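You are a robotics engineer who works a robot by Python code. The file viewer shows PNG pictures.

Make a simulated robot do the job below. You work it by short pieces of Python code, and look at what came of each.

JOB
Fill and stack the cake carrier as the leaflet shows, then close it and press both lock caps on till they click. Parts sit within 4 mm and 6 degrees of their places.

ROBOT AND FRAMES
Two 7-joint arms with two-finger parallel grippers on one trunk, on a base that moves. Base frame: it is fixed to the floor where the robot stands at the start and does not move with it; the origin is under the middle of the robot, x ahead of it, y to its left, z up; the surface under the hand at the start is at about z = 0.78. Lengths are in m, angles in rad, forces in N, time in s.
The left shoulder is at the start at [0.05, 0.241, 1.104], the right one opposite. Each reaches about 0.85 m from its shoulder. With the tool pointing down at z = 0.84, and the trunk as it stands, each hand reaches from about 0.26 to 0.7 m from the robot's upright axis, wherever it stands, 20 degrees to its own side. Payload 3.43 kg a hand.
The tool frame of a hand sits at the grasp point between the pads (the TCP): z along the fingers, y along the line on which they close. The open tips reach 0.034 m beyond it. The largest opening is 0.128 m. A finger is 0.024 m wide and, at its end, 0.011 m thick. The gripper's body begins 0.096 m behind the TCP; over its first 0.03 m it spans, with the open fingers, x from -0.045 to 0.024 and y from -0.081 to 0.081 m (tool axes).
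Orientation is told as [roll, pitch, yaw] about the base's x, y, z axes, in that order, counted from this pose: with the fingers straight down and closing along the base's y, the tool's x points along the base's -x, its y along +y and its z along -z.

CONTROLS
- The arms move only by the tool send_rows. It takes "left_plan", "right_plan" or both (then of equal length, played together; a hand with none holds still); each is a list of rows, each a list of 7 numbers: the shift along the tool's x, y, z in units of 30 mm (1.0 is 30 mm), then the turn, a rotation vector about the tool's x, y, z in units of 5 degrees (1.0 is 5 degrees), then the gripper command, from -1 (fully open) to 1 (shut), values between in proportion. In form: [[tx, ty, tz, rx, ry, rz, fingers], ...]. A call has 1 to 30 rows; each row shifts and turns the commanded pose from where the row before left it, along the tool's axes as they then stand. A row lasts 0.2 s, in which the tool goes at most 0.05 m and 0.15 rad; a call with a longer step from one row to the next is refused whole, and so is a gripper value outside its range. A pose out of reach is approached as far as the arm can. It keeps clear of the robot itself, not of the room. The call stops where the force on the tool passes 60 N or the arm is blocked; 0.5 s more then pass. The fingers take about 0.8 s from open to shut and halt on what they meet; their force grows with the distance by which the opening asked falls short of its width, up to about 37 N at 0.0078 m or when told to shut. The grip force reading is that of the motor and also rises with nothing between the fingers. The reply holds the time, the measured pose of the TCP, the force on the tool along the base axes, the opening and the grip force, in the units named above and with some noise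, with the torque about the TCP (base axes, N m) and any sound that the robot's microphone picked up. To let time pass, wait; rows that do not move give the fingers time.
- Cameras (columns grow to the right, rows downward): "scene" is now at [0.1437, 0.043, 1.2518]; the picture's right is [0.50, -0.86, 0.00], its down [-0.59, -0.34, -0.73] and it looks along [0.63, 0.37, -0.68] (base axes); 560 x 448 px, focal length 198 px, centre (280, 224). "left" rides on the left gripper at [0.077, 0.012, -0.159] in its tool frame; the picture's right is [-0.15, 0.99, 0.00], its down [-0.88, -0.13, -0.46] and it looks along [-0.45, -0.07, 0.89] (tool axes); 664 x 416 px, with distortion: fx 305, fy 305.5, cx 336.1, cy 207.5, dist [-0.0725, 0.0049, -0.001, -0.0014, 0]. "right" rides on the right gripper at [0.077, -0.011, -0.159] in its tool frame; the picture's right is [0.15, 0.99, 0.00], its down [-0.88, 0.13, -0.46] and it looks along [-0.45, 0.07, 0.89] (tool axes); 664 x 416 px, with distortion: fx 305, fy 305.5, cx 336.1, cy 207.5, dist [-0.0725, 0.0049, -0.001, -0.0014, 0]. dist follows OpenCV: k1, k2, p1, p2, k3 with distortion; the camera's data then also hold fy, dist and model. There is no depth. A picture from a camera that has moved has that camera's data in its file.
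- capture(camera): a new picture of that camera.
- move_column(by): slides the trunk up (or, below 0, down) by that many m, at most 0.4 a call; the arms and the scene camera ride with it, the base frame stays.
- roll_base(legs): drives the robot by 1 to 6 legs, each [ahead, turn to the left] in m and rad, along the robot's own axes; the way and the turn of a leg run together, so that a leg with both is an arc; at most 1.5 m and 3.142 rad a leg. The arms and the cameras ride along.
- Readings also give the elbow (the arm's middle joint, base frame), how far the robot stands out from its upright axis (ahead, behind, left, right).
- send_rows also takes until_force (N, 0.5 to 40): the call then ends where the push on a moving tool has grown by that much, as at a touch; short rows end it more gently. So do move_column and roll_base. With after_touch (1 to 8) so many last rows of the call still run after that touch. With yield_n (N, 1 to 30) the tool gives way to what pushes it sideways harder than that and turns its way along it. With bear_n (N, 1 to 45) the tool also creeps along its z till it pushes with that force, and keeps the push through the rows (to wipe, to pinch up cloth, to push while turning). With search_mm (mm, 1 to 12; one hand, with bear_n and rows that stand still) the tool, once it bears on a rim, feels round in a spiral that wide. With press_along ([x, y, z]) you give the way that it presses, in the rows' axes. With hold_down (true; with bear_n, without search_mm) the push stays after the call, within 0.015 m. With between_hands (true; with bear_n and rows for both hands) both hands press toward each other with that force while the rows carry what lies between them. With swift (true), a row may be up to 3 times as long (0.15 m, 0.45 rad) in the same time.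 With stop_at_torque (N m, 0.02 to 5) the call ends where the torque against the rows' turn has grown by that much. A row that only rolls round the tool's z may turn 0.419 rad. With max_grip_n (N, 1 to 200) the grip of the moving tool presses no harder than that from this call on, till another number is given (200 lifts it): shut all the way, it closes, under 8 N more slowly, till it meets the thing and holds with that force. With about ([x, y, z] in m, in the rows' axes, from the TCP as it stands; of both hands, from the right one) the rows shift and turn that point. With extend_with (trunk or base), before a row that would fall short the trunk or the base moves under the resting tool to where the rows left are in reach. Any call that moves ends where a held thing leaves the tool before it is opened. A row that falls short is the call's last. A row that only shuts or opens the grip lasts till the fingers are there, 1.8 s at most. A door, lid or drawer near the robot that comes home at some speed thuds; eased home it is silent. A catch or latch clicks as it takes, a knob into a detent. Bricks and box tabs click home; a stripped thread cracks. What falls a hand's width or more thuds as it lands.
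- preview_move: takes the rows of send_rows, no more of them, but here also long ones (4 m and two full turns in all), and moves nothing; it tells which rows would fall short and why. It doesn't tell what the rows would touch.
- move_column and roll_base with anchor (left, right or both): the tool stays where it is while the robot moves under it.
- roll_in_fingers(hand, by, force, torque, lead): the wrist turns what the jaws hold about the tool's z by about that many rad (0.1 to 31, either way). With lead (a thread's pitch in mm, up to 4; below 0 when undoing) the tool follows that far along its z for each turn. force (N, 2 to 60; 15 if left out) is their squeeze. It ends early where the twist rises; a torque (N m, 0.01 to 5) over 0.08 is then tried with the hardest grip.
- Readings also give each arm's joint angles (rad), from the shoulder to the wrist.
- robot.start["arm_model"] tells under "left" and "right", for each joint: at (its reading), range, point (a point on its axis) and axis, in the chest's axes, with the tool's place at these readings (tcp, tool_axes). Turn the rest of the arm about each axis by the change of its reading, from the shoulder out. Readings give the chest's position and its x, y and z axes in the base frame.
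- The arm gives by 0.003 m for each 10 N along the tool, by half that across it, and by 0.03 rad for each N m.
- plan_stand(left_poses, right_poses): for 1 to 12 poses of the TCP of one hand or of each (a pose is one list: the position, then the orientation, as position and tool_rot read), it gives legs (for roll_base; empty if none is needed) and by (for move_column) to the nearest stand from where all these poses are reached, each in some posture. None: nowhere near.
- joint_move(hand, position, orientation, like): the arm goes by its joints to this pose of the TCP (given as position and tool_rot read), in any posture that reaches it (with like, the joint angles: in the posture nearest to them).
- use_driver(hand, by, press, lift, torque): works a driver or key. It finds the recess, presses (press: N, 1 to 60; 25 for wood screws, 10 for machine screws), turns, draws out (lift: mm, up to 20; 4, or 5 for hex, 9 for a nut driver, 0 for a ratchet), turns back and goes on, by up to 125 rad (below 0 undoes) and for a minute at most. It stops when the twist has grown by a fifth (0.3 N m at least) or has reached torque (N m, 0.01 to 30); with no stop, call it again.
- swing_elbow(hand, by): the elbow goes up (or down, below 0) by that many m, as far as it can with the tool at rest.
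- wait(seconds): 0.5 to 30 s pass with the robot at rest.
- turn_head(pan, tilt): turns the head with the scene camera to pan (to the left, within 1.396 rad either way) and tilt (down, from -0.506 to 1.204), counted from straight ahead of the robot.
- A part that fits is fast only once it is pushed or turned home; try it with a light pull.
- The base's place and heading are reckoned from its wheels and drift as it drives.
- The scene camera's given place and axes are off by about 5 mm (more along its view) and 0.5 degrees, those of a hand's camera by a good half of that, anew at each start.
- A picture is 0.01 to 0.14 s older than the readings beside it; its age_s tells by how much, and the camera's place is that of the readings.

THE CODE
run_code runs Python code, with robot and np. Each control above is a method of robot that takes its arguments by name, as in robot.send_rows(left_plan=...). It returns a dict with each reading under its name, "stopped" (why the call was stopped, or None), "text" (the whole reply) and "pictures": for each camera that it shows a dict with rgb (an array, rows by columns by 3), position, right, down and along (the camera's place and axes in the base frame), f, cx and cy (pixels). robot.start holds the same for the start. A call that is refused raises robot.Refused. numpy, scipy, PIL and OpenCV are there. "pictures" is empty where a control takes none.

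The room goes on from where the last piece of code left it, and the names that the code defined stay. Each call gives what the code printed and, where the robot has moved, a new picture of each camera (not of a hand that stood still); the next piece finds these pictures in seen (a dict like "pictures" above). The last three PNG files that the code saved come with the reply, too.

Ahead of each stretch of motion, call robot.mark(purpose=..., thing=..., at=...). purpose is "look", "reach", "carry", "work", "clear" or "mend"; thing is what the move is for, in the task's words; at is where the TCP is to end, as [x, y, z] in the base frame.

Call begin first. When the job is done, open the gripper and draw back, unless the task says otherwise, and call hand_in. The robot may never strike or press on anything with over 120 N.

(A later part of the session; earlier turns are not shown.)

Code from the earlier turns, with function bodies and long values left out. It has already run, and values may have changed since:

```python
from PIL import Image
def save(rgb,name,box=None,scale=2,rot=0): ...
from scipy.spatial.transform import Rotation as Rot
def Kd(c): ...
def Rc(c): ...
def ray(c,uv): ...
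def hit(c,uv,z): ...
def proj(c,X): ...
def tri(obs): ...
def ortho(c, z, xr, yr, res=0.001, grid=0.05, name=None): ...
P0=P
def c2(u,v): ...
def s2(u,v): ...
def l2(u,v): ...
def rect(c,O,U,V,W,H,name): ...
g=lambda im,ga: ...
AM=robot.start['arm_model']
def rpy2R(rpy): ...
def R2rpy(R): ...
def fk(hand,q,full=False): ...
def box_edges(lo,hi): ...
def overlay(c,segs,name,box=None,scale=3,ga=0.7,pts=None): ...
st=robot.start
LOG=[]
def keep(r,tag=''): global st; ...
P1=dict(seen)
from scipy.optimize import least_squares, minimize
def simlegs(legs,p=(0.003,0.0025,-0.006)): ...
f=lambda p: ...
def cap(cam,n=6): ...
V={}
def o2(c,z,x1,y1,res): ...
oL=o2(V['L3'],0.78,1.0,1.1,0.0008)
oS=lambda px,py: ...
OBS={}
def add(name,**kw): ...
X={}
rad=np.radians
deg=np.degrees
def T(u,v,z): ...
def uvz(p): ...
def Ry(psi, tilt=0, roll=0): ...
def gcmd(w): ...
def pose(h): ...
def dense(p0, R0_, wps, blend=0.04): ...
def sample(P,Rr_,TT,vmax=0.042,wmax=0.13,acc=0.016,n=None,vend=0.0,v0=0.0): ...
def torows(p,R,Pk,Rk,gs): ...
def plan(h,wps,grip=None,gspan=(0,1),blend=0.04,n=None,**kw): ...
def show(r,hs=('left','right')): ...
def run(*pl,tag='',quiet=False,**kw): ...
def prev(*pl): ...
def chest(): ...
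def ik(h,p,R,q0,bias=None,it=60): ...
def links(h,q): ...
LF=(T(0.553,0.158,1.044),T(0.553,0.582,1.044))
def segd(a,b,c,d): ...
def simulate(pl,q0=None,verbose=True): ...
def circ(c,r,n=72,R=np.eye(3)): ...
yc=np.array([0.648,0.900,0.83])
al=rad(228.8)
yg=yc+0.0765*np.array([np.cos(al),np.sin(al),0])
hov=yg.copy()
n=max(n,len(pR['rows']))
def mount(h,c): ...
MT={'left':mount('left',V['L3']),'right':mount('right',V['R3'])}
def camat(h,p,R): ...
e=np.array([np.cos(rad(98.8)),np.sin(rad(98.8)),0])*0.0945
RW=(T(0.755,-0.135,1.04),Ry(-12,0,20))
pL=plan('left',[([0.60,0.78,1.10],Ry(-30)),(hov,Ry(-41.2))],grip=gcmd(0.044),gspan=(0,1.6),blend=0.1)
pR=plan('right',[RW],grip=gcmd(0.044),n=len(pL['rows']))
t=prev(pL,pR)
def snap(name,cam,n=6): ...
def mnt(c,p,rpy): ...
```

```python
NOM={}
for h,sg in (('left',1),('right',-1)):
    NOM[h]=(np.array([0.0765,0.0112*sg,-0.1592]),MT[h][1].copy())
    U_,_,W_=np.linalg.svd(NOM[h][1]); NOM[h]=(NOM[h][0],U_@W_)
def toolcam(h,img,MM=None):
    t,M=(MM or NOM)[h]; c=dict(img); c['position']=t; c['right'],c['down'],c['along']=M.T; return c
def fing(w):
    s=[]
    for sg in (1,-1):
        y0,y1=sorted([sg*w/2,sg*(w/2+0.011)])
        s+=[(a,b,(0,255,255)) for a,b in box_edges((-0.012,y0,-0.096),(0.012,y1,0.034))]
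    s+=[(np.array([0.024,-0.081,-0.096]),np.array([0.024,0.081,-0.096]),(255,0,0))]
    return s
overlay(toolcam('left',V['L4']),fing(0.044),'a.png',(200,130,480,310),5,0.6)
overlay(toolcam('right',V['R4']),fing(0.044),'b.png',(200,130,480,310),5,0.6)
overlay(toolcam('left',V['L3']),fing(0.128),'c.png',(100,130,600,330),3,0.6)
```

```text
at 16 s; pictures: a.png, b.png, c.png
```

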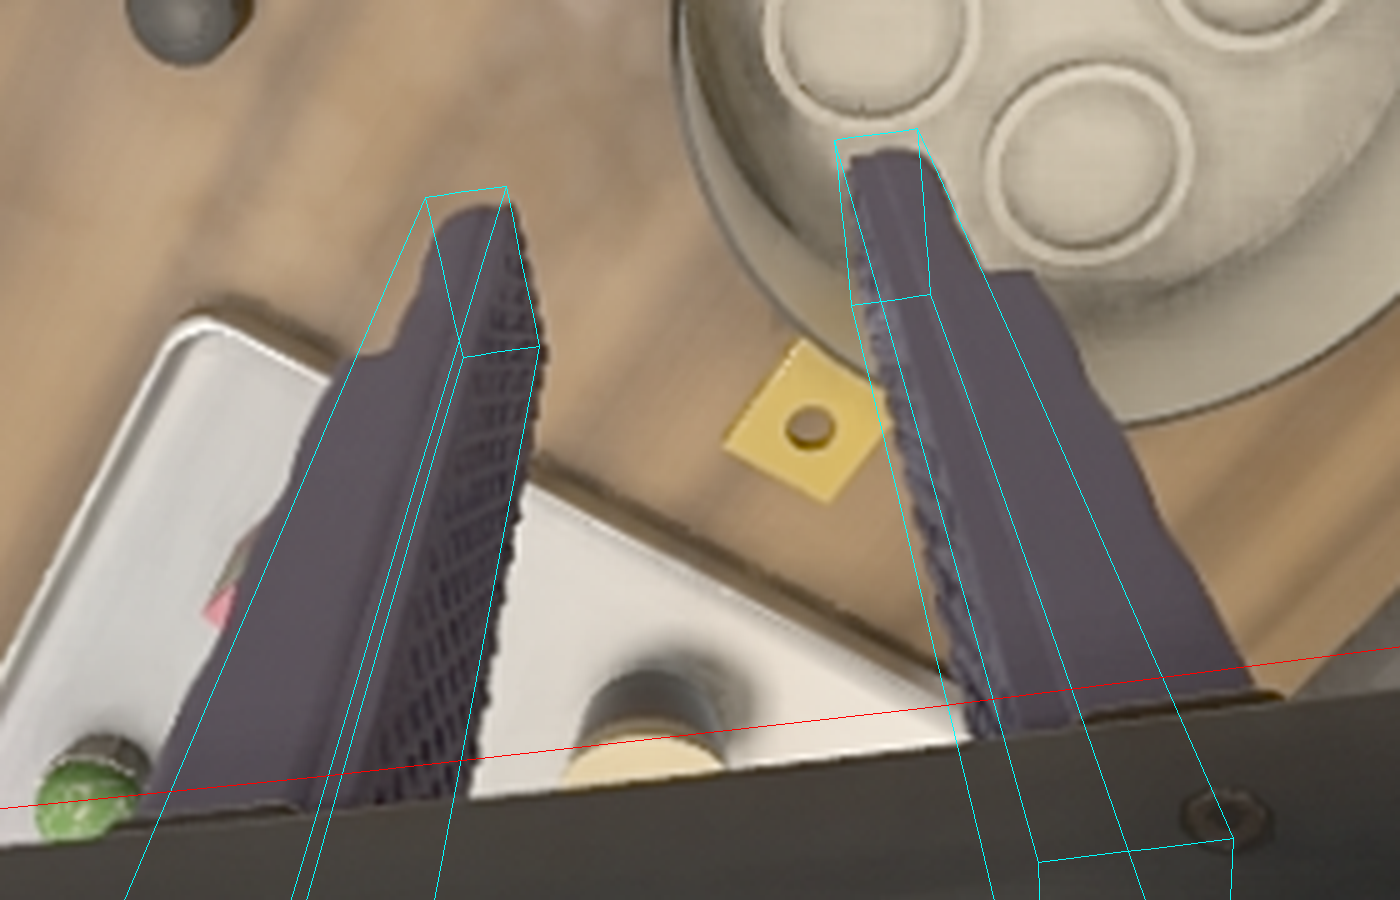

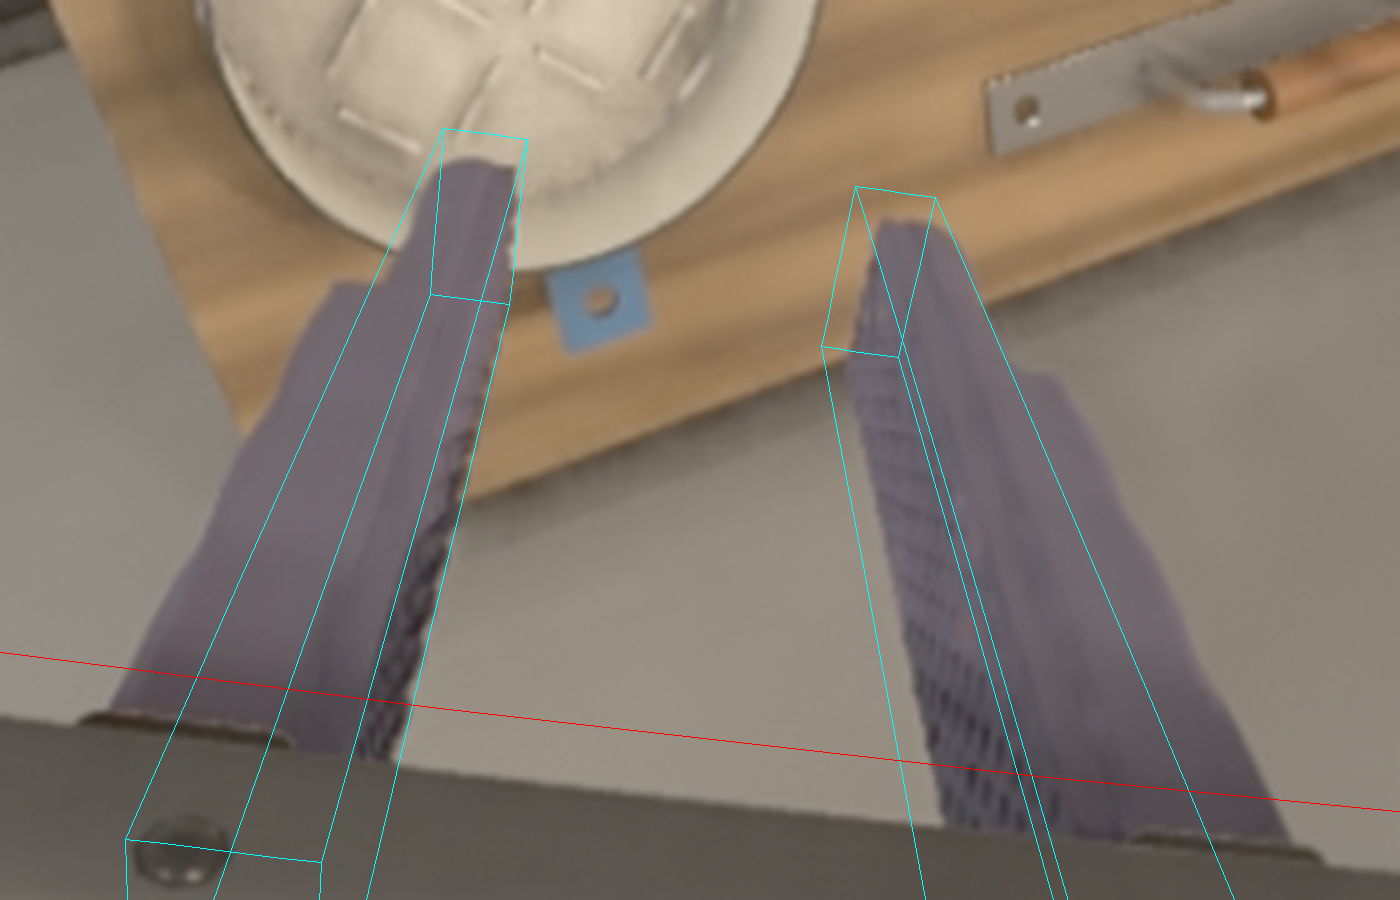

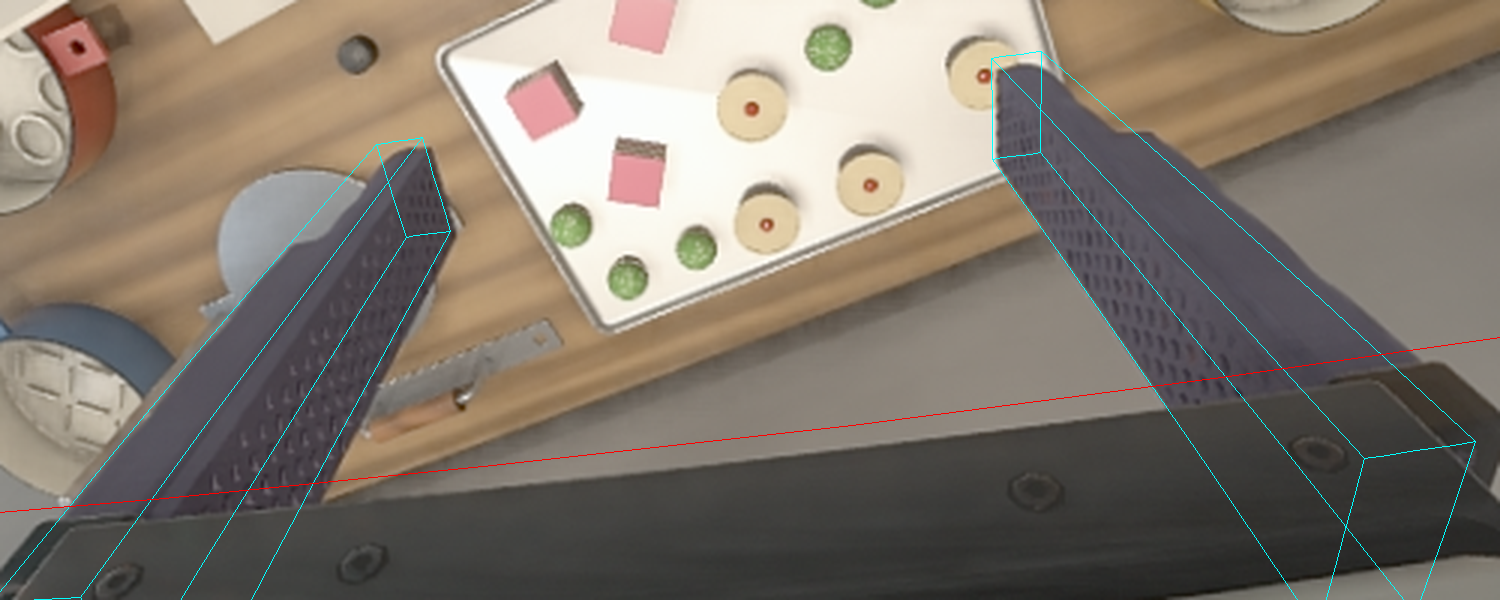

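```python
a4=o2(V['L4'],0.826,0.76,1.02,0.00025); a3=o2(V['L3'],0.838,0.76,1.02,0.0003)
add('yeL',L4=a4(111,508),L3=a3(127,434)); add('yeR',L4=a4(848,396),L3=a3(733,341))
for k,p4,p3 in [('yr1',(370,418),(400,348)),('yr2',(559,389),(567,323)),('yr3',(398,609),(428,513)),('yr4',(588,579),(594,487)),('yc',(482.5,441),(416,379.5))]:
    add(k,L4=a4(*p4),L3=a3(*p3))
z4=lambda x,y:(370+(x+.5)/5-.5,(y+.5)/5-.5)
add('ch1',R4=z4(1403,207));add('ch2',R4=z4(1240,357));add('ch3',R4=z4(1119,392));add('ch4',R4=z4(1206,153))
add('rodR',R4=z4(632,557));add('rodL',R4=z4(1301,336));add('rodRb',R4=z4(108,404));add('rodLb',R4=z4(640,260))
add('barR',R4=z4(177,760));add('barL',R4=z4(645,597))
add('g5',R4=z4(872,472));add('g4',R4=z4(982,432));add('g6',R4=z4(862,333))
zz_=lambda x,y:(200+(x+.5)/5-.5,130+(y+.5)/5-.5)
add('blF',R4=zz_(601,299))
add('cap2',L3=oL(393,601))
ortho(V['R4'],0.821,(0.65,0.91),(-0.1,0.12),0.0003,0.02,'a.png')
ortho(V['L4'],0.776,(0.3,0.7),(0.55,0.9),0.0004,0.05,'b.png')
im=Image.new('RGB',(1500,900))
for i,(k,bx) in enumerate([('L4',(110,270,610,345)),('R4',(90,270,590,345))]):
    im.paste(Image.fromarray(g(V[k]['rgb'],0.5)).crop(bx).resize((1500,225),Image.LANCZOS),(0,i*225))
im.paste(Image.fromarray(g(V['S4']['rgb'],0.8)).crop((215,200,365,245)).resize((1500,450),Image.LANCZOS),(0,450))
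im.save('c.png')
```

```text
at 16 s; pictures: a.png, b.png, c.png
```

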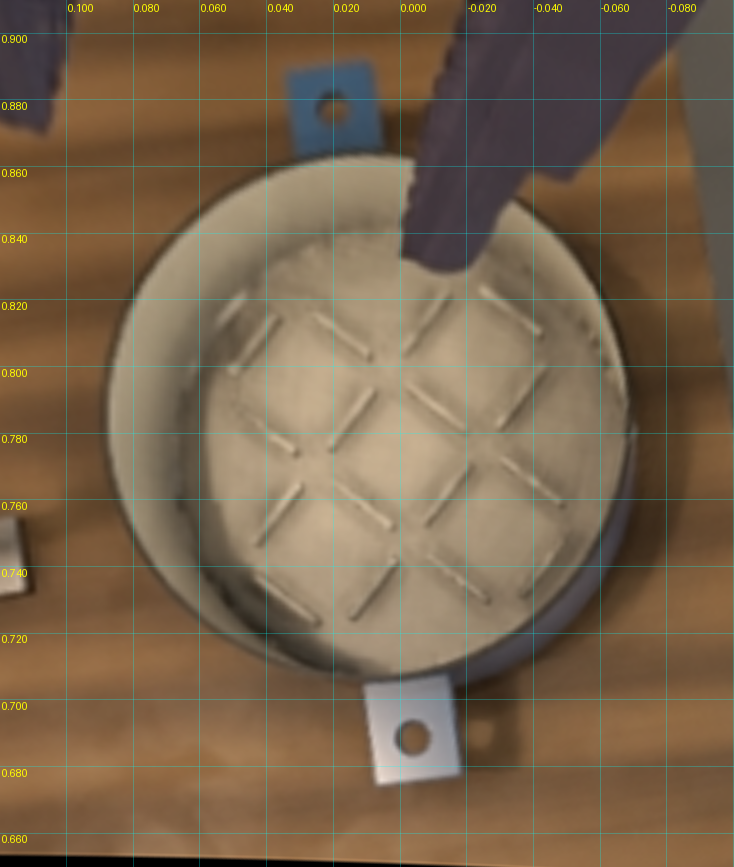

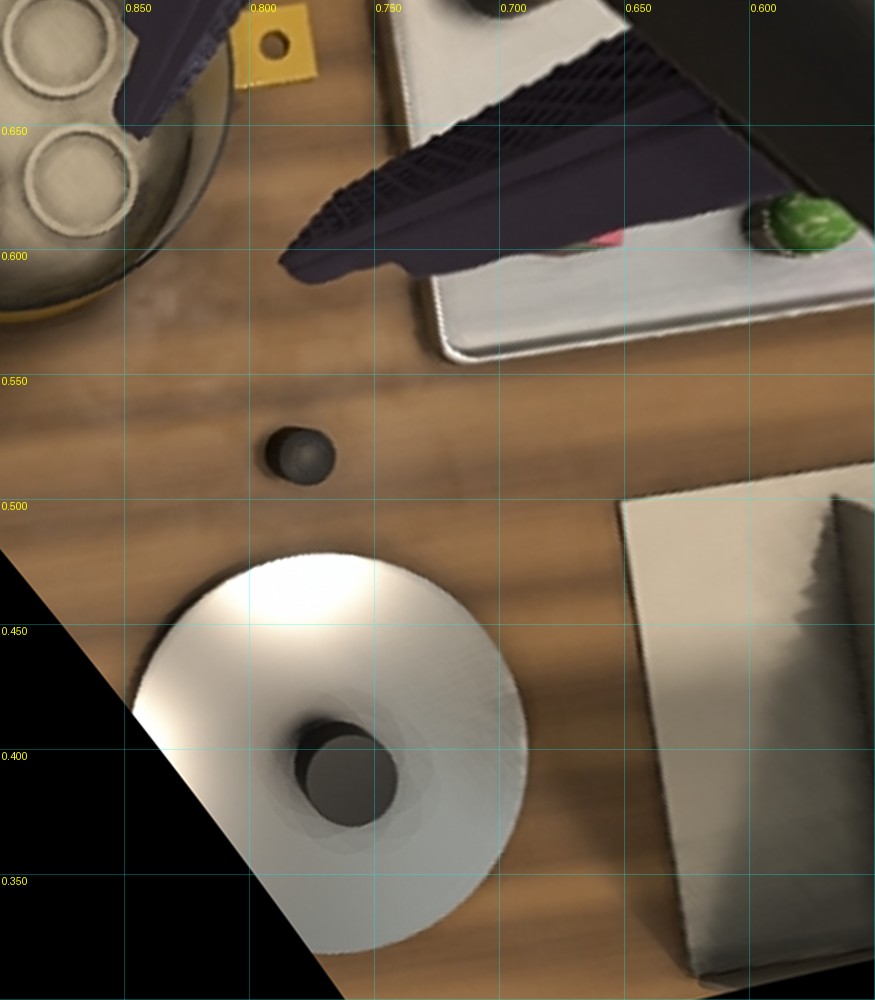

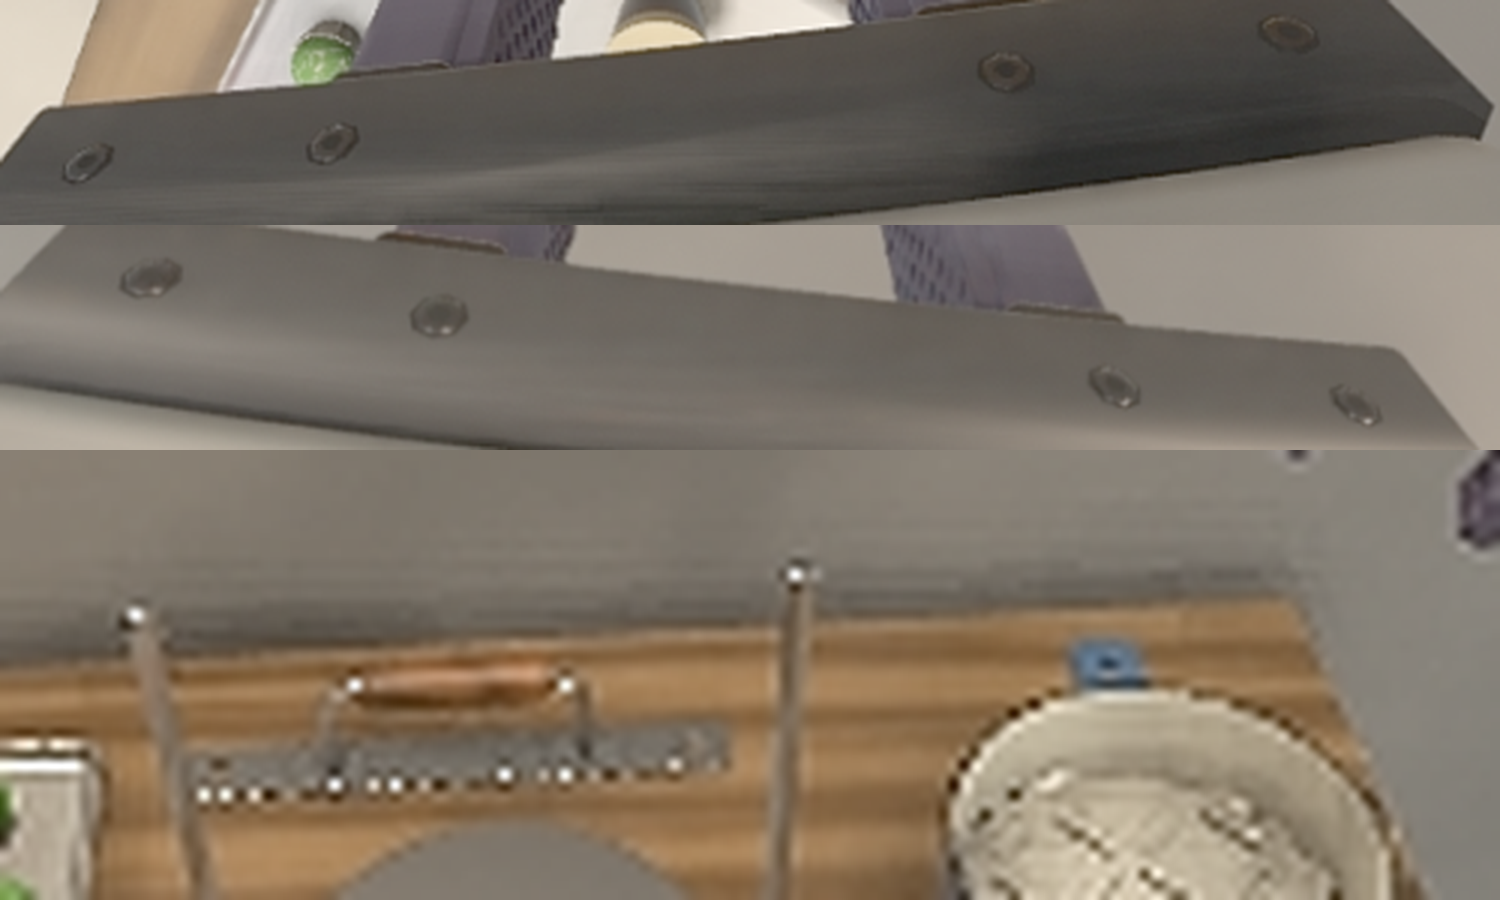

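```python
b4=o2(V['R4'],0.821,0.91,0.12,0.0003); add('blN',R4=b4(412,738)); add('blF',R4=b4(332,107))
c4=o2(V['L4'],0.776,0.7,0.9,0.0004); add('lfb2',L4=c4(621,501)); add('cap2',L4=c4(306,456))
OBS['cap2']['L3']=oL(394,602)
r3=LOG[2][1]
for k,h in (('L3','left'),('R3','right')):
    V[k]['tcp']=np.array(r3[h+'_position']); V[k]['R']=rpy2R(r3[h+'_tool_rot'])
sL=lambda x,y:(110+(x+.5)/3-.5,270+(y+.5)/3-.5); sR=lambda x,y:(90+(x+.5)/3-.5,270+(y-225+.5)/3-.5)
SCREW={'left':[sL(88,163),sL(333,144),sL(1006,72),sL(1289,34)],'right':[sR(151,277),sR(440,316),sR(1114,387),sR(1357,405)]}
z3=lambda x,y:(100+(x+.5)/3-.5,130+(y+.5)/3-.5)
# fingertip inner corners: (sign y, near/far, w, uv)
TIPS={'left':[(-1,1,0.044,zz_(513,204)),(-1,-1,0.044,zz_(547,355)),(1,1,0.044,zz_(850,159)),(1,-1,0.044,zz_(859,310)),(-1,1,0.128,z3(427,146)),(-1,-1,0.128,z3(455,234)),(1,1,0.128,z3(996,68)),(1,-1,0.128,z3(997,160))],
      'right':[(-1,1,0.0479,zz_(515,168)),(-1,-1,0.0479,zz_(508,322)),(1,1,0.0479,zz_(881,220)),(1,-1,0.0479,zz_(848,372))]}
HAND=lambda v:{'L':'left','R':'right','S':'scene'}[v[0]]
def setcam(c,pos,Q):
    c=dict(c); c['position']=pos; c['right'],c['down'],c['along']=Q.T; return c
def orth(M):
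    a,_,b=np.linalg.svd(M); return a@b
def basepose(v):
    c=V[v]; h=HAND(v)
    if h=='scene': return np.array(c['position']),orth(Rc(c))
    t,M=NOM[h]; Rcam=orth(Rc(c))@M.T   # tool pose from camera
    R=Rot.from_matrix([Rcam,c['R']]).mean().as_matrix()
    p=0.5*((c['position']-Rcam@t)+c['tcp'])
    return p,R
rv=lambda a:Rot.from_rotvec(a).as_matrix()
CAL={'m':{h:np.zeros(6) for h in ('left','right','scene')},'v':{}}
def mountof(h,m):
    t,M=NOM[h]; return t+m[:3],rv(m[3:])@M
def camof(v,m=None,d=None,bp=None):
    h=HAND(v); m=CAL['m'][h] if m is None else m; d=CAL['v'].get(v,np.zeros(6)) if d is None else d
    p,R=bp or basepose(v); p=p+d[:3]; R=rv(d[3:])@R
    if h=='scene': return setcam(V[v],p+R@m[:3],R@rv(m[3:]))
    t,M=mountof(h,m); c=setcam(V[v],p+R@t,R@M); c['tp']=p; c['tR']=R; return c
SIG={'rodLb':1.2,'rodRb':1.2,'rodL':0.7,'rodR':0.7,'cap1':1.5,'cap2':1.0,'lfTR':1.5,'lfb1':1.,'lfb2':0.7,**{'g%d'%i:1.0 for i in range(1,7)},**{'p%d'%i:0.6 for i in range(1,5)}}
EXTRA=[]
def ba(verbose=True):
    global TOOLP
    names=[k for k in OBS if len(OBS[k])>=2]; views=sorted({v for k in names for v in OBS[k]})
    BP={v:basepose(v) for v in views}; hs=['left','right','scene']
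    for k in names:
        if k not in X: X[k]=tri([(camof(v),uv) for v,uv in OBS[k].items()])[0]
    byv={v:([i for i,k in enumerate(names) if v in OBS[k]]) for v in views}
    uvs={v:np.array([OBS[names[i]][v] for i in byv[v]]) for v in views}; sg={v:np.array([SIG.get(names[i],0.4) for i in byv[v]])[:,None] for v in views}
    tp0=np.array([0.02,0.06,0.03,-0.106,0.011,0.033,0.0])
    x0=np.r_[np.concatenate([CAL['m'][h] for h in hs]),np.concatenate([CAL['v'].get(v,np.zeros(6)) for v in views]),tp0,np.concatenate([X[k] for k in names])]
    nv=len(views)
    def unp(x): return {h:x[6*i:6*i+6] for i,h in enumerate(hs)},{v:x[18+6*i:24+6*i] for i,v in enumerate(views)},x[18+6*nv:25+6*nv],x[25+6*nv:].reshape(-1,3)
    def res(x,parts=False):
        m,d,tp,Pn=unp(x); o={}
        for v in views:
            o[v]=(proj(camof(v,m[HAND(v)],d[v],BP[v]),Pn[byv[v]])-uvs[v])/sg[v]
            o['pr'+v]=d[v]/np.array([.0006]*3+[rad(.07)]*3)
        for h in ('left','right'):
            c=toolcam(h,V['L4'],{h:mountof(h,m[h])})
            o['scr'+h]=(proj(c,[[tp[0],y,tp[3]] for y in (-tp[1],-tp[2],tp[2],tp[1])])-np.array(SCREW[h]))/0.5
            o['tip'+h]=(proj(c,[[nf*tp[4],s*(w/2+tp[6]),tp[5]] for s,nf,w,uv in TIPS[h]])-np.array([t[3] for t in TIPS[h]]))/0.8
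            o['m'+h]=m[h]/np.array([.002]*3+[rad(.25)]*3)
        o['ms']=m['scene']/np.array([.004,.004,.007]+[rad(.4)]*3)
        o['tp']=(tp-tp0)/np.array([.004,.02,.02,.006,.001,.001,.0007])
        D=dict(zip(names,Pn)); e=[]
        for a,b in [('yeL','yeR'),('reL','reR'),('blN','blF'),('rodL','rodR'),('rodLb','rodRb'),('barL','barR')]:
            e+=[(np.linalg.norm((D[a]-D[b])[:2])-np.linalg.norm((D['yeL']-D['yeR'])[:2]))/0.0002,(D[a][2]-D[b][2])/0.0002]
        e+=[(D['yeL'][2]-D[k][2])/0.0003 for k in ('reL','blN')]
        e+=[(D['ch1'][2]-D[k][2])/0.0003 for k in ('ch2','ch3','ch4')]+[(D['yr1'][2]-D[k][2])/0.0003 for k in ('yr2','yr3','yr4')]
        e+=list((D['rodL']-D['rodLb'])[:2]/0.0002)+list((D['rodR']-D['rodRb'])[:2]/0.0002)
        e+=list((D['yc']-(D['yeL']+D['yeR'])/2)[:2]/0.0002)+list((D['yc']-sum(D['yr%d'%i] for i in (1,2,3,4))/4)[:2]/0.0002)
        for f in EXTRA: e+=list(f(D))
        o['e']=np.array(e)
        return o if parts else np.concatenate([a.ravel() for a in o.values()])
    s=least_squares(res,x0,x_scale=0.001,loss='soft_l1',f_scale=2,max_nfev=30)
    m,d,tp,Pn=unp(s.x); CAL['m'].update(m); CAL['v'].update(d); X.update(dict(zip(names,Pn))); TOOLP=tp
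    if verbose:
        o=res(s.x,True); print({k:round(float(np.sqrt(np.mean(a**2))),2) for k,a in o.items()})
        for h in hs: print(h,(m[h][:3]*1000).round(1),deg(m[h][3:]).round(2))
        for v in views: print(v,(d[v][:3]*1000).round(1),deg(d[v][3:]).round(2))
        print('tool',tp.round(4))
    return names
for k in ba(): print(k,X[k].round(4),uvz(X[k]).round(4)[:2])
def pair(a,b):
    d=X[a]-X[b]; print(a,b,'mid',((X[a]+X[b])/2).round(4),'len',np.linalg.norm(d[:2]).round(4),'az',deg(np.arctan2(d[1],d[0])).round(2))
for a,b in [('yeL','yeR'),('reL','reR'),('blF','blN'),('rodL','rodR'),('barL','barR')]: pair(a,b)
print(camof('L4')['tp'],deg(R2rpy(camof('L4')['tR'])))
```

```text
{'L3': 0.28, 'prL3': 0.19, 'L4': 0.43, 'prL4': 0.29, 'R3': 0.31, 'prR3': 0.48, 'R4': 0.34, 'prR4': 0.3, 'S3': 0.31, 'prS3': 0.09, 'scrleft': 0.23, 'tipleft': 0.59, 'mleft': 0.61, 'scrright': 0.46, 'tipright': 0.76, 'mright': 0.66, 'ms': 0.61, 'tp': 0.33, 'e': 0.14}
left [ 2.3 -1.2 -0.7] [ 0.   -0.17 -0.03]
right [ 2.6 -1.7  0.4] [0.1  0.01 0.02]
scene [ 2.7  1.5 -1.2] [-0.31  0.39 -0.09]
L3 [ 0.  -0.2 -0.1] [-0.01 -0.01 -0.  ]
L4 [-0.3  0.2  0.1] [-0.01  0.01 -0.  ]
R3 [ 0.4  0.3 -0.2] [-0.01 -0.03 -0.03]
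R4 [-0.1 -0.2  0.2] [ 0.03  0.01 -0.01]
S3 [-0.  -0.1 -0. ] [-0.01  0.01 -0.01]
tool [ 0.021   0.0539  0.0295 -0.1023  0.0112  0.0327  0.0002]
ch1 [0.7047 0.7024 0.813 ] [0.7967 0.5961]
ch2 [0.7578 0.6213 0.813 ] [0.8378 0.5084]
ch3 [0.7669 0.5506 0.813 ] [0.8368 0.437 ]
ch4 [0.6877 0.5608 0.813 ] [0.7598 0.4583]
p1 [0.6127 0.691  0.8106] [0.7039 0.5978]
p2 [0.6179 0.5115 0.8111] [0.6838 0.4194]
p3 [0.6533 0.4368 0.8092] [0.7083 0.3404]
p4 [0.7154 0.4767 0.8106] [0.7754 0.3711]
g1 [0.6375 0.6523 0.7991] [0.723  0.5559]
g2 [0.6677 0.6152 0.7989] [0.7477 0.515 ]
g3 [0.6081 0.5958 0.7998] [0.686  0.5042]
g4 [0.7803 0.4988 0.7987] [0.8428 0.3839]
g5 [0.7908 0.4465 0.7974] [0.8458 0.3306]
g6 [0.7421 0.422  0.7982] [0.7941 0.3132]
yeL [0.6315 0.9939 0.8222] [0.7652 0.8951]
yeR [0.6607 0.806  0.8222] [0.7677 0.7049]
reL [0.5351 0.1815 0.8222] [0.5553 0.1043]
reR [ 0.5465 -0.0083  0.8223] [ 0.5398 -0.0852]
blN [ 0.6862 -0.0053  0.8222] [ 0.6786 -0.102 ]
blF [0.8749 0.0187 0.8222] [ 0.8688 -0.1047]
rodL [0.7179 0.3326 0.978 ] [0.7576 0.2281]
rodR [0.7469 0.1447 0.978 ] [0.7599 0.038 ]
rodLb [0.7179 0.3326 0.7831] [0.7576 0.2281]
rodRb [0.7469 0.1447 0.7831] [0.7599 0.038 ]
barL [0.8292 0.3642 0.7823] [0.8723 0.2437]
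barR [0.8592 0.1764 0.7823] [0.8755 0.0536]
cap1 [0.5945 0.3293 0.7853] [0.635  0.2422]
lfTR [0.5228 0.2335 1.0421] [0.5504 0.1575]
lfb1 [0.5615 0.2398 0.7815] [0.5897 0.1583]
lfb2 [0.4975 0.6536 0.7806] [0.5847 0.577 ]
yr1 [0.6694 0.9317 0.7855] [0.794  0.8281]
yr2 [0.678  0.8769 0.7855] [0.7947 0.7726]
yr3 [0.6142 0.9232 0.7854] [0.7382 0.8275]
yr4 [0.6231 0.8682 0.7854] [0.7392 0.7717]
yc [0.6461 0.8999 0.8297] [0.7665 0.7999]
cap2 [0.5162 0.7814 0.7877] [0.6211 0.7009]
yeL yeR mid [0.6461 0.9    0.8222] len 0.1902 az 98.83
reL reR mid [0.5408 0.0866 0.8223] len 0.1902 az 93.43
blF blN mid [0.7805 0.0067 0.8222] len 0.1902 az 7.26
rodL rodR mid [0.7324 0.2386 0.978 ] len 0.1902 az 98.78
barL barR mid [0.8442 0.2703 0.7823] len 0.1902 az 99.06
[0.59872561 0.84195627 0.92951573] [-3.17287333e-01  2.80446718e-02 -4.10793247e+01]
at 16 s; pictures: none, as the robot has not moved
```

```python
def still(h,gc,n=1): 
    p,R=pose(h); return dict(h=h,rows=[[0,0,0,0,0,0,float(gc)]]*n,P=[p]*n,R=[R]*n,g=gc)
def addrows(pl,gc,n=1):
    pl=dict(pl); pl['rows']=pl['rows']+[[0,0,0,0,0,0,float(gc)]]*n; pl['g']=gc; return pl
yg=X['yc']+0.0762*np.array([np.cos(al),np.sin(al),0]); yg[2]=0.831
pL=plan('left',[(yg,Ry(-41.2))],grip=gcmd(0.026),vmax=0.025,acc=0.01)
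simulate(pL); t=prev(pL)
if 'every row' in t:
    r=run(addrows(pL,1.0,2),tag='graspY')
    snap('L5','left')
```

```text
left sim q [-1.15  2.02  0.    0.77  2.86 -0.93 -1.53] elbow [0.506 0.592 1.26 ] min axis-leaflet 0.172 err 0.0975
7 rows: left hand would fall short: row 5, 6, 7 (row 5: joint 1 at its end (1 is at the shoulder); short by 0.016 m and 0.0 rad; another posture of the arm reaches the last pose; with extend_with the robot looks for a place from which the rows are in reach)
at 16 s; pictures: scene
```

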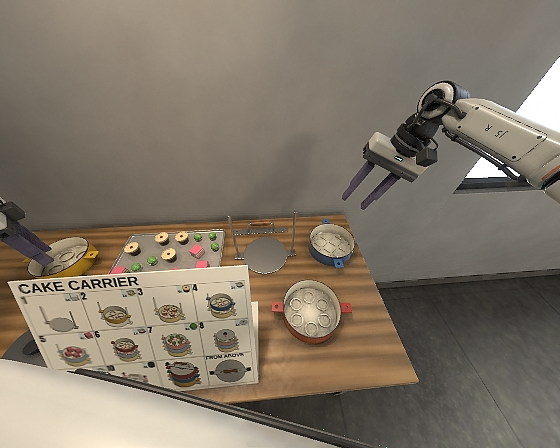

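```python
def ikfix(h,p,R,q0,j,val):
    cp,cR=chest(); p=cR.T@(p-cp); R=cR.T@R; q=np.array(q0,float); q[j]=val; idx=[i for i in range(7) if i!=j]
    for i in range(80):
        t,Rt,pts,axs=fk(h,q,True)
        e=np.r_[p-t,Rot.from_matrix(R@Rt.T).as_rotvec()*0.3]
        if np.linalg.norm(e)<1e-5: break
        J=np.vstack([np.cross(axs,t-pts).T,axs.T*0.3])[:,idx]
        dq=J.T@np.linalg.solve(J@J.T+1e-4*np.eye(6),e); q[idx]+=dq*min(1,0.3/np.abs(dq).max())
        q[3]=max(q[3],0.15)
    return q,np.linalg.norm(e)
def scan(h,p,R,q0,vals,name=''):
    lim=np.array(AM[h]['range']); print(name,uvz(p).round(3))
    for v in vals:
        q,e=ikfix(h,p,R,q0,2,v); k=links(h,q)
        print('   ',q.round(2),'ok' if e<1e-3 and (q>lim[:,0]).all() and (q<lim[:,1]).all() else 'NO','elbow',uvz(k[3]).round(3),'clr up %.3f fore %.3f'%(segd(k[1],k[3],*LF),segd(k[3],k[5],*LF)))
qB=np.array([1.4,0.8,-1.8,0.9,1.8,-1.3,0])
vals=(-1.2,-1.6,-2.0,-2.4)
scan('left',hov,Ry(-41.2),qB,vals,'hover')
scan('left',yg,Ry(-41.2),qB,vals,'ygrasp')
scan('left',T(0.70,0.085,0.836),Ry(-41.2),qB,vals,'yplace')
scan('left',T(0.684,0.419,0.83),Ry(0),qB,vals,'p2')
scan('left',T(0.704,0.598,0.83),Ry(0),qB,vals,'p1')
scan('left',T(0.838,0.508,0.83),Ry(0),qB,vals,'ch2')
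scan('left',T(0.846,0.33,0.82),Ry(0),qB,vals,'g5')
scan('left',T(0.686,0.504,0.82),Ry(0),qB,vals,'g3')
scan('left',T(0.787,0.105,0.835),Ry(0),qB,vals,'farpocket')
scan('left',T(0.874,0.149,0.835),Ry(0),qB,vals,'bar')
scan('left',T(0.5,0.71,0.825),Ry(0),qB,vals,'lid')
```

```text
hover [0.71 0.75 0.93]
    [ 1.07  1.46 -1.2   0.9   1.61 -1.44 -1.17] ok elbow [0.433 0.64  1.205] clr up 0.209 fore 0.178
    [ 1.4   1.47 -1.6   0.9   1.68 -1.4  -1.17] ok elbow [0.435 0.64  1.214] clr up 0.215 fore 0.182
    [ 1.73  1.46 -2.    0.9   1.76 -1.37 -1.18] ok elbow [0.437 0.639 1.223] clr up 0.221 fore 0.187
    [ 2.03  1.44 -2.4   0.9   1.86 -1.32 -1.19] ok elbow [0.44  0.637 1.235] clr up 0.228 fore 0.192
ygrasp [0.709 0.75  0.831]
    [ 0.84  1.33 -1.2   0.73  1.72 -1.22 -1.25] ok elbow [0.455 0.624 1.167] clr up 0.163 fore 0.124
    [ 1.09  1.34 -1.6   0.73  1.89 -1.16 -1.27] ok elbow [0.461 0.623 1.181] clr up 0.170 fore 0.129
    [ 1.33  1.32 -2.    0.73  2.06 -1.1  -1.29] ok elbow [0.469 0.62  1.193] clr up 0.176 fore 0.134
    [ 1.55  1.28 -2.4   0.73  2.27 -1.04 -1.34] ok elbow [0.48  0.614 1.207] clr up 0.181 fore 0.139
yplace [0.7   0.085 0.836]
    [ 1.01  0.3  -1.2   1.34  1.01 -1.61  0.34] ok elbow [0.575 0.358 1.07 ] clr up 0.034 fore 0.034
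    [ 1.27  0.34 -1.6   1.34  1.32 -1.38  0.44] ok elbow [0.602 0.363 1.133] clr up 0.100 fore 0.102
    [ 1.52  0.28 -2.    1.34  1.63 -1.13  0.46] ok elbow [0.614 0.344 1.2  ] clr up 0.160 fore 0.138
    [ 1.74  0.12 -2.4   1.34  2.02 -0.86  0.38] ok elbow [0.607 0.299 1.262] clr up 0.209 fore 0.146
p2 [0.684 0.419 0.83 ]
    [ 0.84  1.25 -1.2   1.78  1.28 -1.3   0.66] ok elbow [0.469 0.611 1.152] clr up 0.139 fore 0.069
    [ 1.17  1.27 -1.6   1.78  1.36 -1.2   0.68] ok elbow [0.481 0.61  1.179] clr up 0.156 fore 0.083
    [ 1.5   1.24 -2.    1.78  1.43 -1.09  0.7 ] ok elbow [0.493 0.604 1.207] clr up 0.175 fore 0.096
    [ 1.81  1.16 -2.4   1.78  1.54 -0.95  0.72] ok elbow [0.51  0.591 1.241] clr up 0.202 fore 0.108
p1 [0.704 0.598 0.83 ]
    [ 0.79  1.44 -1.2   1.4   1.54 -1.16  0.08] ok elbow [0.432 0.639 1.187] clr up 0.196 fore 0.088
    [ 1.14  1.45 -1.6   1.4   1.6  -1.11  0.08] ok elbow [0.437 0.638 1.198] clr up 0.201 fore 0.093
    [ 1.49  1.44 -2.    1.4   1.65 -1.06  0.08] ok elbow [0.443 0.636 1.21 ] clr up 0.207 fore 0.097
    [ 1.82  1.4  -2.4   1.4   1.73 -1.    0.07] ok elbow [0.451 0.632 1.225] clr up 0.214 fore 0.103
ch2 [0.838 0.508 0.83 ]
    [ 1.09  0.9  -1.2   0.82  1.37 -1.36  0.01] ok elbow [0.546 0.532 1.134] clr up 0.090 fore 0.086
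    [ 1.26  0.92 -1.6   0.82  1.62 -1.24  0.02] ok elbow [0.554 0.533 1.161] clr up 0.117 fore 0.112
    [ 1.44  0.9  -2.    0.82  1.89 -1.13 -0.01] ok elbow [0.564 0.526 1.188] clr up 0.144 fore 0.136
    [ 1.59  0.83 -2.4   0.82  2.21 -1.02 -0.07] ok elbow [0.575 0.51  1.213] clr up 0.169 fore 0.158
g5 [0.846 0.33  0.82 ]
    [ 1.11  0.62 -1.2   0.9   1.23 -1.41  0.36] ok elbow [0.578 0.455 1.112] clr up 0.073 fore 0.073
    [ 1.28  0.65 -1.6   0.9   1.51 -1.26  0.39] ok elbow [0.589 0.457 1.148] clr up 0.110 fore 0.110
    [ 1.45  0.62 -2.    0.9   1.82 -1.12  0.37] ok elbow [0.6   0.447 1.183] clr up 0.144 fore 0.145
    [ 1.59  0.53 -2.4   0.9   2.17 -0.98  0.3 ] ok elbow [0.608 0.424 1.214] clr up 0.172 fore 0.172
g3 [0.686 0.504 0.82 ]
    [ 0.78  1.38 -1.2   1.66  1.39 -1.18  0.41] ok elbow [0.441 0.633 1.174] clr up 0.179 fore 0.069
    [ 1.13  1.39 -1.6   1.66  1.44 -1.11  0.43] ok elbow [0.449 0.631 1.191] clr up 0.187 fore 0.076
    [ 1.47  1.38 -2.    1.66  1.5  -1.05  0.43] ok elbow [0.458 0.628 1.207] clr up 0.195 fore 0.084
    [ 1.8   1.33 -2.4   1.66  1.57 -0.96  0.44] ok elbow [0.469 0.621 1.229] clr up 0.206 fore 0.092
farpocket [0.787 0.105 0.835]
    [ 1.13  0.21 -1.2   0.91  1.07 -1.51  0.76] ok elbow [0.588 0.329 1.099] clr up 0.065 fore 0.065
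    [ 1.3   0.24 -1.6   0.91  1.42 -1.34  0.82] ok elbow [0.604 0.332 1.142] clr up 0.108 fore 0.111
    [ 1.48  0.2  -2.    0.91  1.78 -1.16  0.81] ok elbow [0.611 0.32  1.186] clr up 0.148 fore 0.151
    [ 1.62  0.1  -2.4   0.91  2.2  -0.99  0.73] ok elbow [0.608 0.291 1.225] clr up 0.181 fore 0.173
bar [0.874 0.149 0.835]
    [ 1.33 -0.1  -1.2   0.15  1.18 -1.3   0.2 ] NO elbow [0.581 0.232 1.157] clr up 0.116 fore 0.116
    [ 1.32 -0.09 -1.6   0.15  1.58 -1.31  0.19] NO elbow [0.578 0.232 1.147] clr up 0.106 fore 0.106
    [ 1.32 -0.09 -2.    0.15  1.98 -1.32  0.19] NO elbow [0.577 0.235 1.138] clr up 0.097 fore 0.097
    [ 1.31 -0.09 -2.4   0.15  2.38 -1.32  0.19] NO elbow [0.577 0.241 1.131] clr up 0.090 fore 0.090
lid [0.5   0.71  0.825]
    [-0.14  2.   -1.2   1.69  2.57 -0.37 -0.74] ok elbow [0.404 0.631 1.335] clr up 0.305 fore 0.140
    [ 0.58  1.95 -1.6   1.69  1.96 -0.6  -0.34] ok elbow [0.332 0.657 1.304] clr up 0.306 fore 0.140
    [ 1.32  2.03 -2.    1.69  1.62 -0.9  -0.25] ok elbow [0.267 0.665 1.246] clr up 0.306 fore 0.140
    [ 2.42  2.36 -2.4   1.67  1.09 -1.6  -0.27] NO elbow [0.242 0.612 1.056] clr up 0.295 fore 0.097
at 16 s; pictures: none, as the robot has not moved
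```

```python
q0=np.array(st['left_joint angles'])
tgt=np.r_[yg[:2],0.915]
q1,e=ikfix('left',tgt,Ry(-41.2),qB,2,-1.95); print(q1.round(3),e)
cp,cR=chest()
for s in np.linspace(0,1,11):
    q=q0+(q1-q0)*s; t,Rt=fk('left',q); k=links('left',q)
    tip=cR@(t+Rt[:,2]*0.034)+cp
    print(round(s,1),uvz(cR@t+cp).round(3),'tip z %.3f'%tip[2],deg(R2rpy(cR@Rt)).round(0),'elbow',uvz(k[3]).round(3),'%.3f'%min(segd(k[1],k[3],*LF),segd(k[3],k[5],*LF)))
```

```text
[ 1.63   1.458 -1.95   0.892  1.781 -1.328 -1.184] 1.0152665596793661e-06
0.0 [0.712 0.749 0.93 ] tip z 0.896 [ -0.  -0. -41.] elbow [0.453 0.629 1.258] 0.201
0.1 [0.693 0.777 0.942] tip z 0.908 [  1.   0. -38.] elbow [0.436 0.637 1.262] 0.214
0.2 [0.673 0.796 0.944] tip z 0.910 [  1.   0. -35.] elbow [0.42  0.644 1.26 ] 0.222
0.3 [0.656 0.806 0.937] tip z 0.903 [  1.   0. -33.] elbow [0.408 0.649 1.253] 0.223
0.4 [0.645 0.807 0.925] tip z 0.891 [ -0.  -0. -32.] elbow [0.401 0.653 1.243] 0.219
0.5 [0.641 0.801 0.911] tip z 0.877 [ -1.  -1. -32.] elbow [0.398 0.654 1.232] 0.211
0.6 [0.645 0.791 0.899] tip z 0.865 [ -2.  -1. -33.] elbow [0.401 0.653 1.221] 0.200
0.7 [0.655 0.778 0.891] tip z 0.857 [ -3.  -2. -34.] elbow [0.407 0.651 1.214] 0.189
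0.8 [0.671 0.765 0.891] tip z 0.857 [ -3.  -2. -37.] elbow [0.417 0.647 1.21 ] 0.180
0.9 [0.689 0.755 0.898] tip z 0.864 [ -2.  -1. -39.] elbow [0.428 0.643 1.212] 0.176
1.0 [0.709 0.75  0.915] tip z 0.881 [  0.   0. -41.] elbow [0.438 0.639 1.219] 0.179
at 16 s; pictures: none, as the robot has not moved
```

```python
tgt=np.r_[yg[:2],0.925]
q1,e=ikfix('left',tgt,Ry(-41.2),qB,2,-1.95)
r=keep(robot.joint_move(hand='left',position=[float(x) for x in tgt],orientation=[0.0,0.0,float(rad(-41.2))],like=[float(x) for x in q1]),'jm')
show(r,['left'])
snap('L5','left')
pL=plan('left',[(yg,Ry(-41.2))],grip=gcmd(0.026),vmax=0.025,acc=0.01)
simulate(pL); t=prev(pL)
c=camof('L5')
segs=[]
overlay(c,[], 'a.png',(300,0,560,260),4,0.8,pts=np.vstack([circ(X['yc'],0.0772),circ(X['yeL'],0.005,12),circ(X['yeR'],0.005,12)]))
```

```text
t=20.9 stopped=None
 left p=[0.5964, 0.8418, 0.925] uvz=[0.7091 0.7494 0.925 ] rpy=[ -0.11  -0.23 -41.08] F=[0.2, 0.1, -0.1] M=[0.03, -0.01, -0.01] w=0.0440 gf=0.1 elbow uvz=[0.436 0.641 1.214] q=[1.292, 1.471, -1.503, 0.899, 1.686, -1.389, -1.175]
 chest z 1.2258
left sim q [ 1.07  1.34 -1.59  0.73  1.89 -1.16 -1.26] elbow [0.461 0.624 1.182] min axis-leaflet 0.130 err 0.0000
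7 rows: every row is in reach
at 21 s; pictures: scene, right, left, a.png
```

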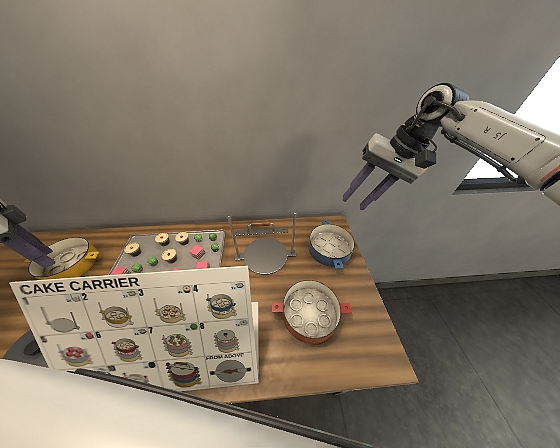

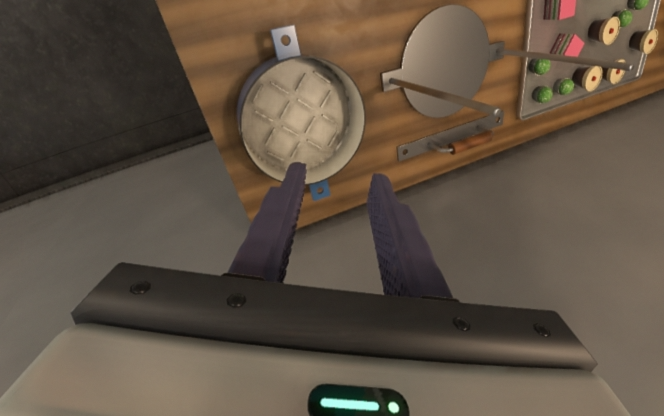

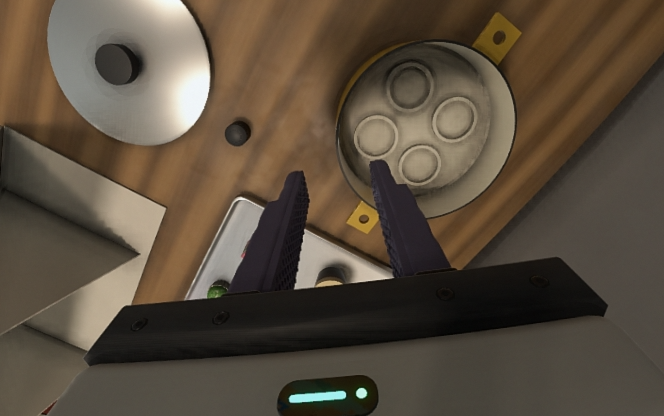

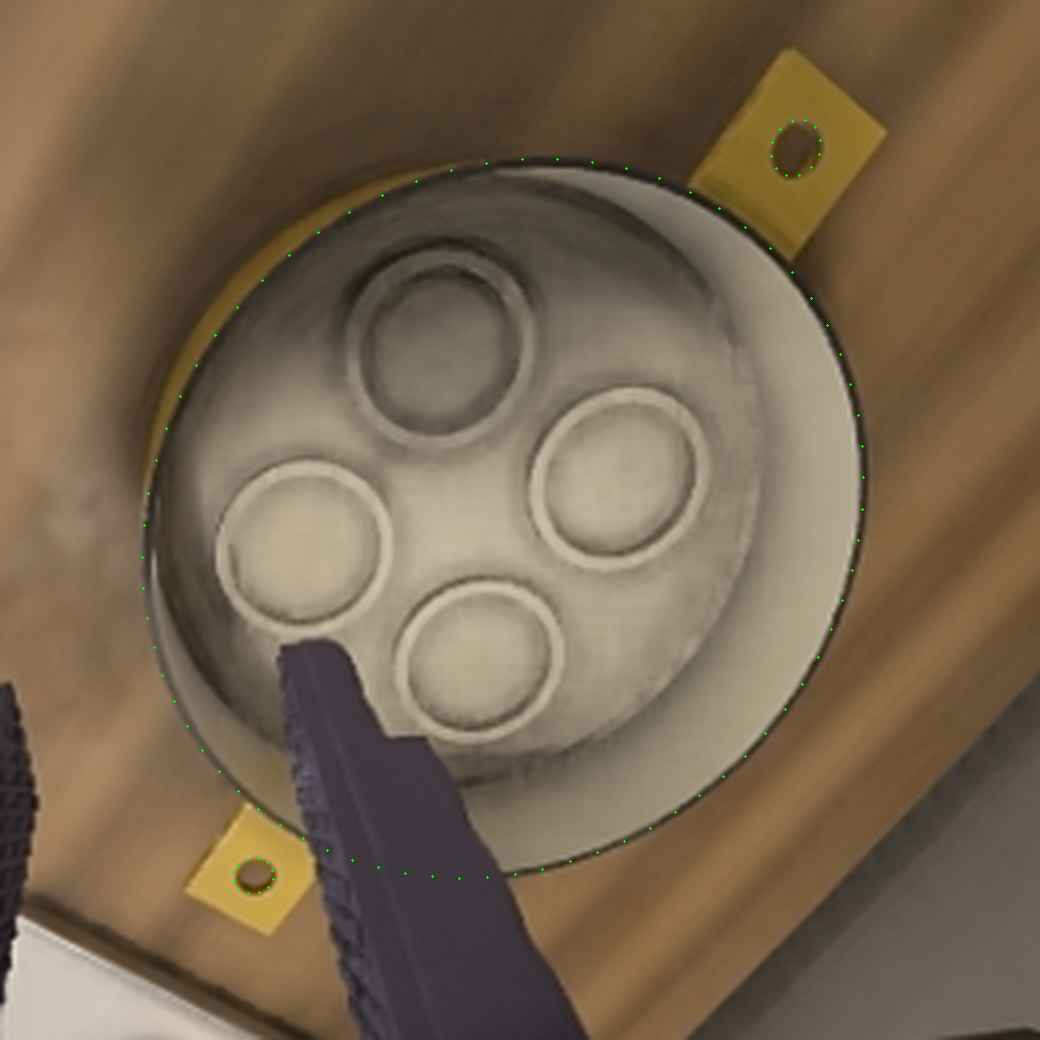

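```python
r=run(addrows(pL,1.0,2),tag='graspY')
snap('L6','left')
c=camof('L6')
overlay(c,[], 'a.png',(320,0,664,300),4,0.8,pts=np.vstack([circ(X['yc'],0.0772),circ(X['yeL'],0.005,12),circ(X['yeR'],0.005,12)]+[circ(X['yr%d'%i],0.021,24) for i in (1,2,3,4)]))
```

```text
t=23.6 stopped=None
 left p=[0.5951, 0.8444, 0.8301] uvz=[0.7081 0.7521 0.8301] rpy=[  0.06   0.23 -41.08] F=[0.3, 0.5, -0.1] M=[-0.08, 0.07, -0.01] w=0.0021 gf=37.5 elbow uvz=[0.463 0.623 1.181] q=[1.049, 1.333, -1.548, 0.723, 1.864, -1.164, -1.26]
 chest z 1.2258
 left_mean force: [0.87, 0.29, 0.4]
 right_mean force: [0.17, 0.06, -0.02]
 left joints allow a turn about the tool's z of: [1.745, -4.189]
at 24 s; pictures: scene, left, a.png
```

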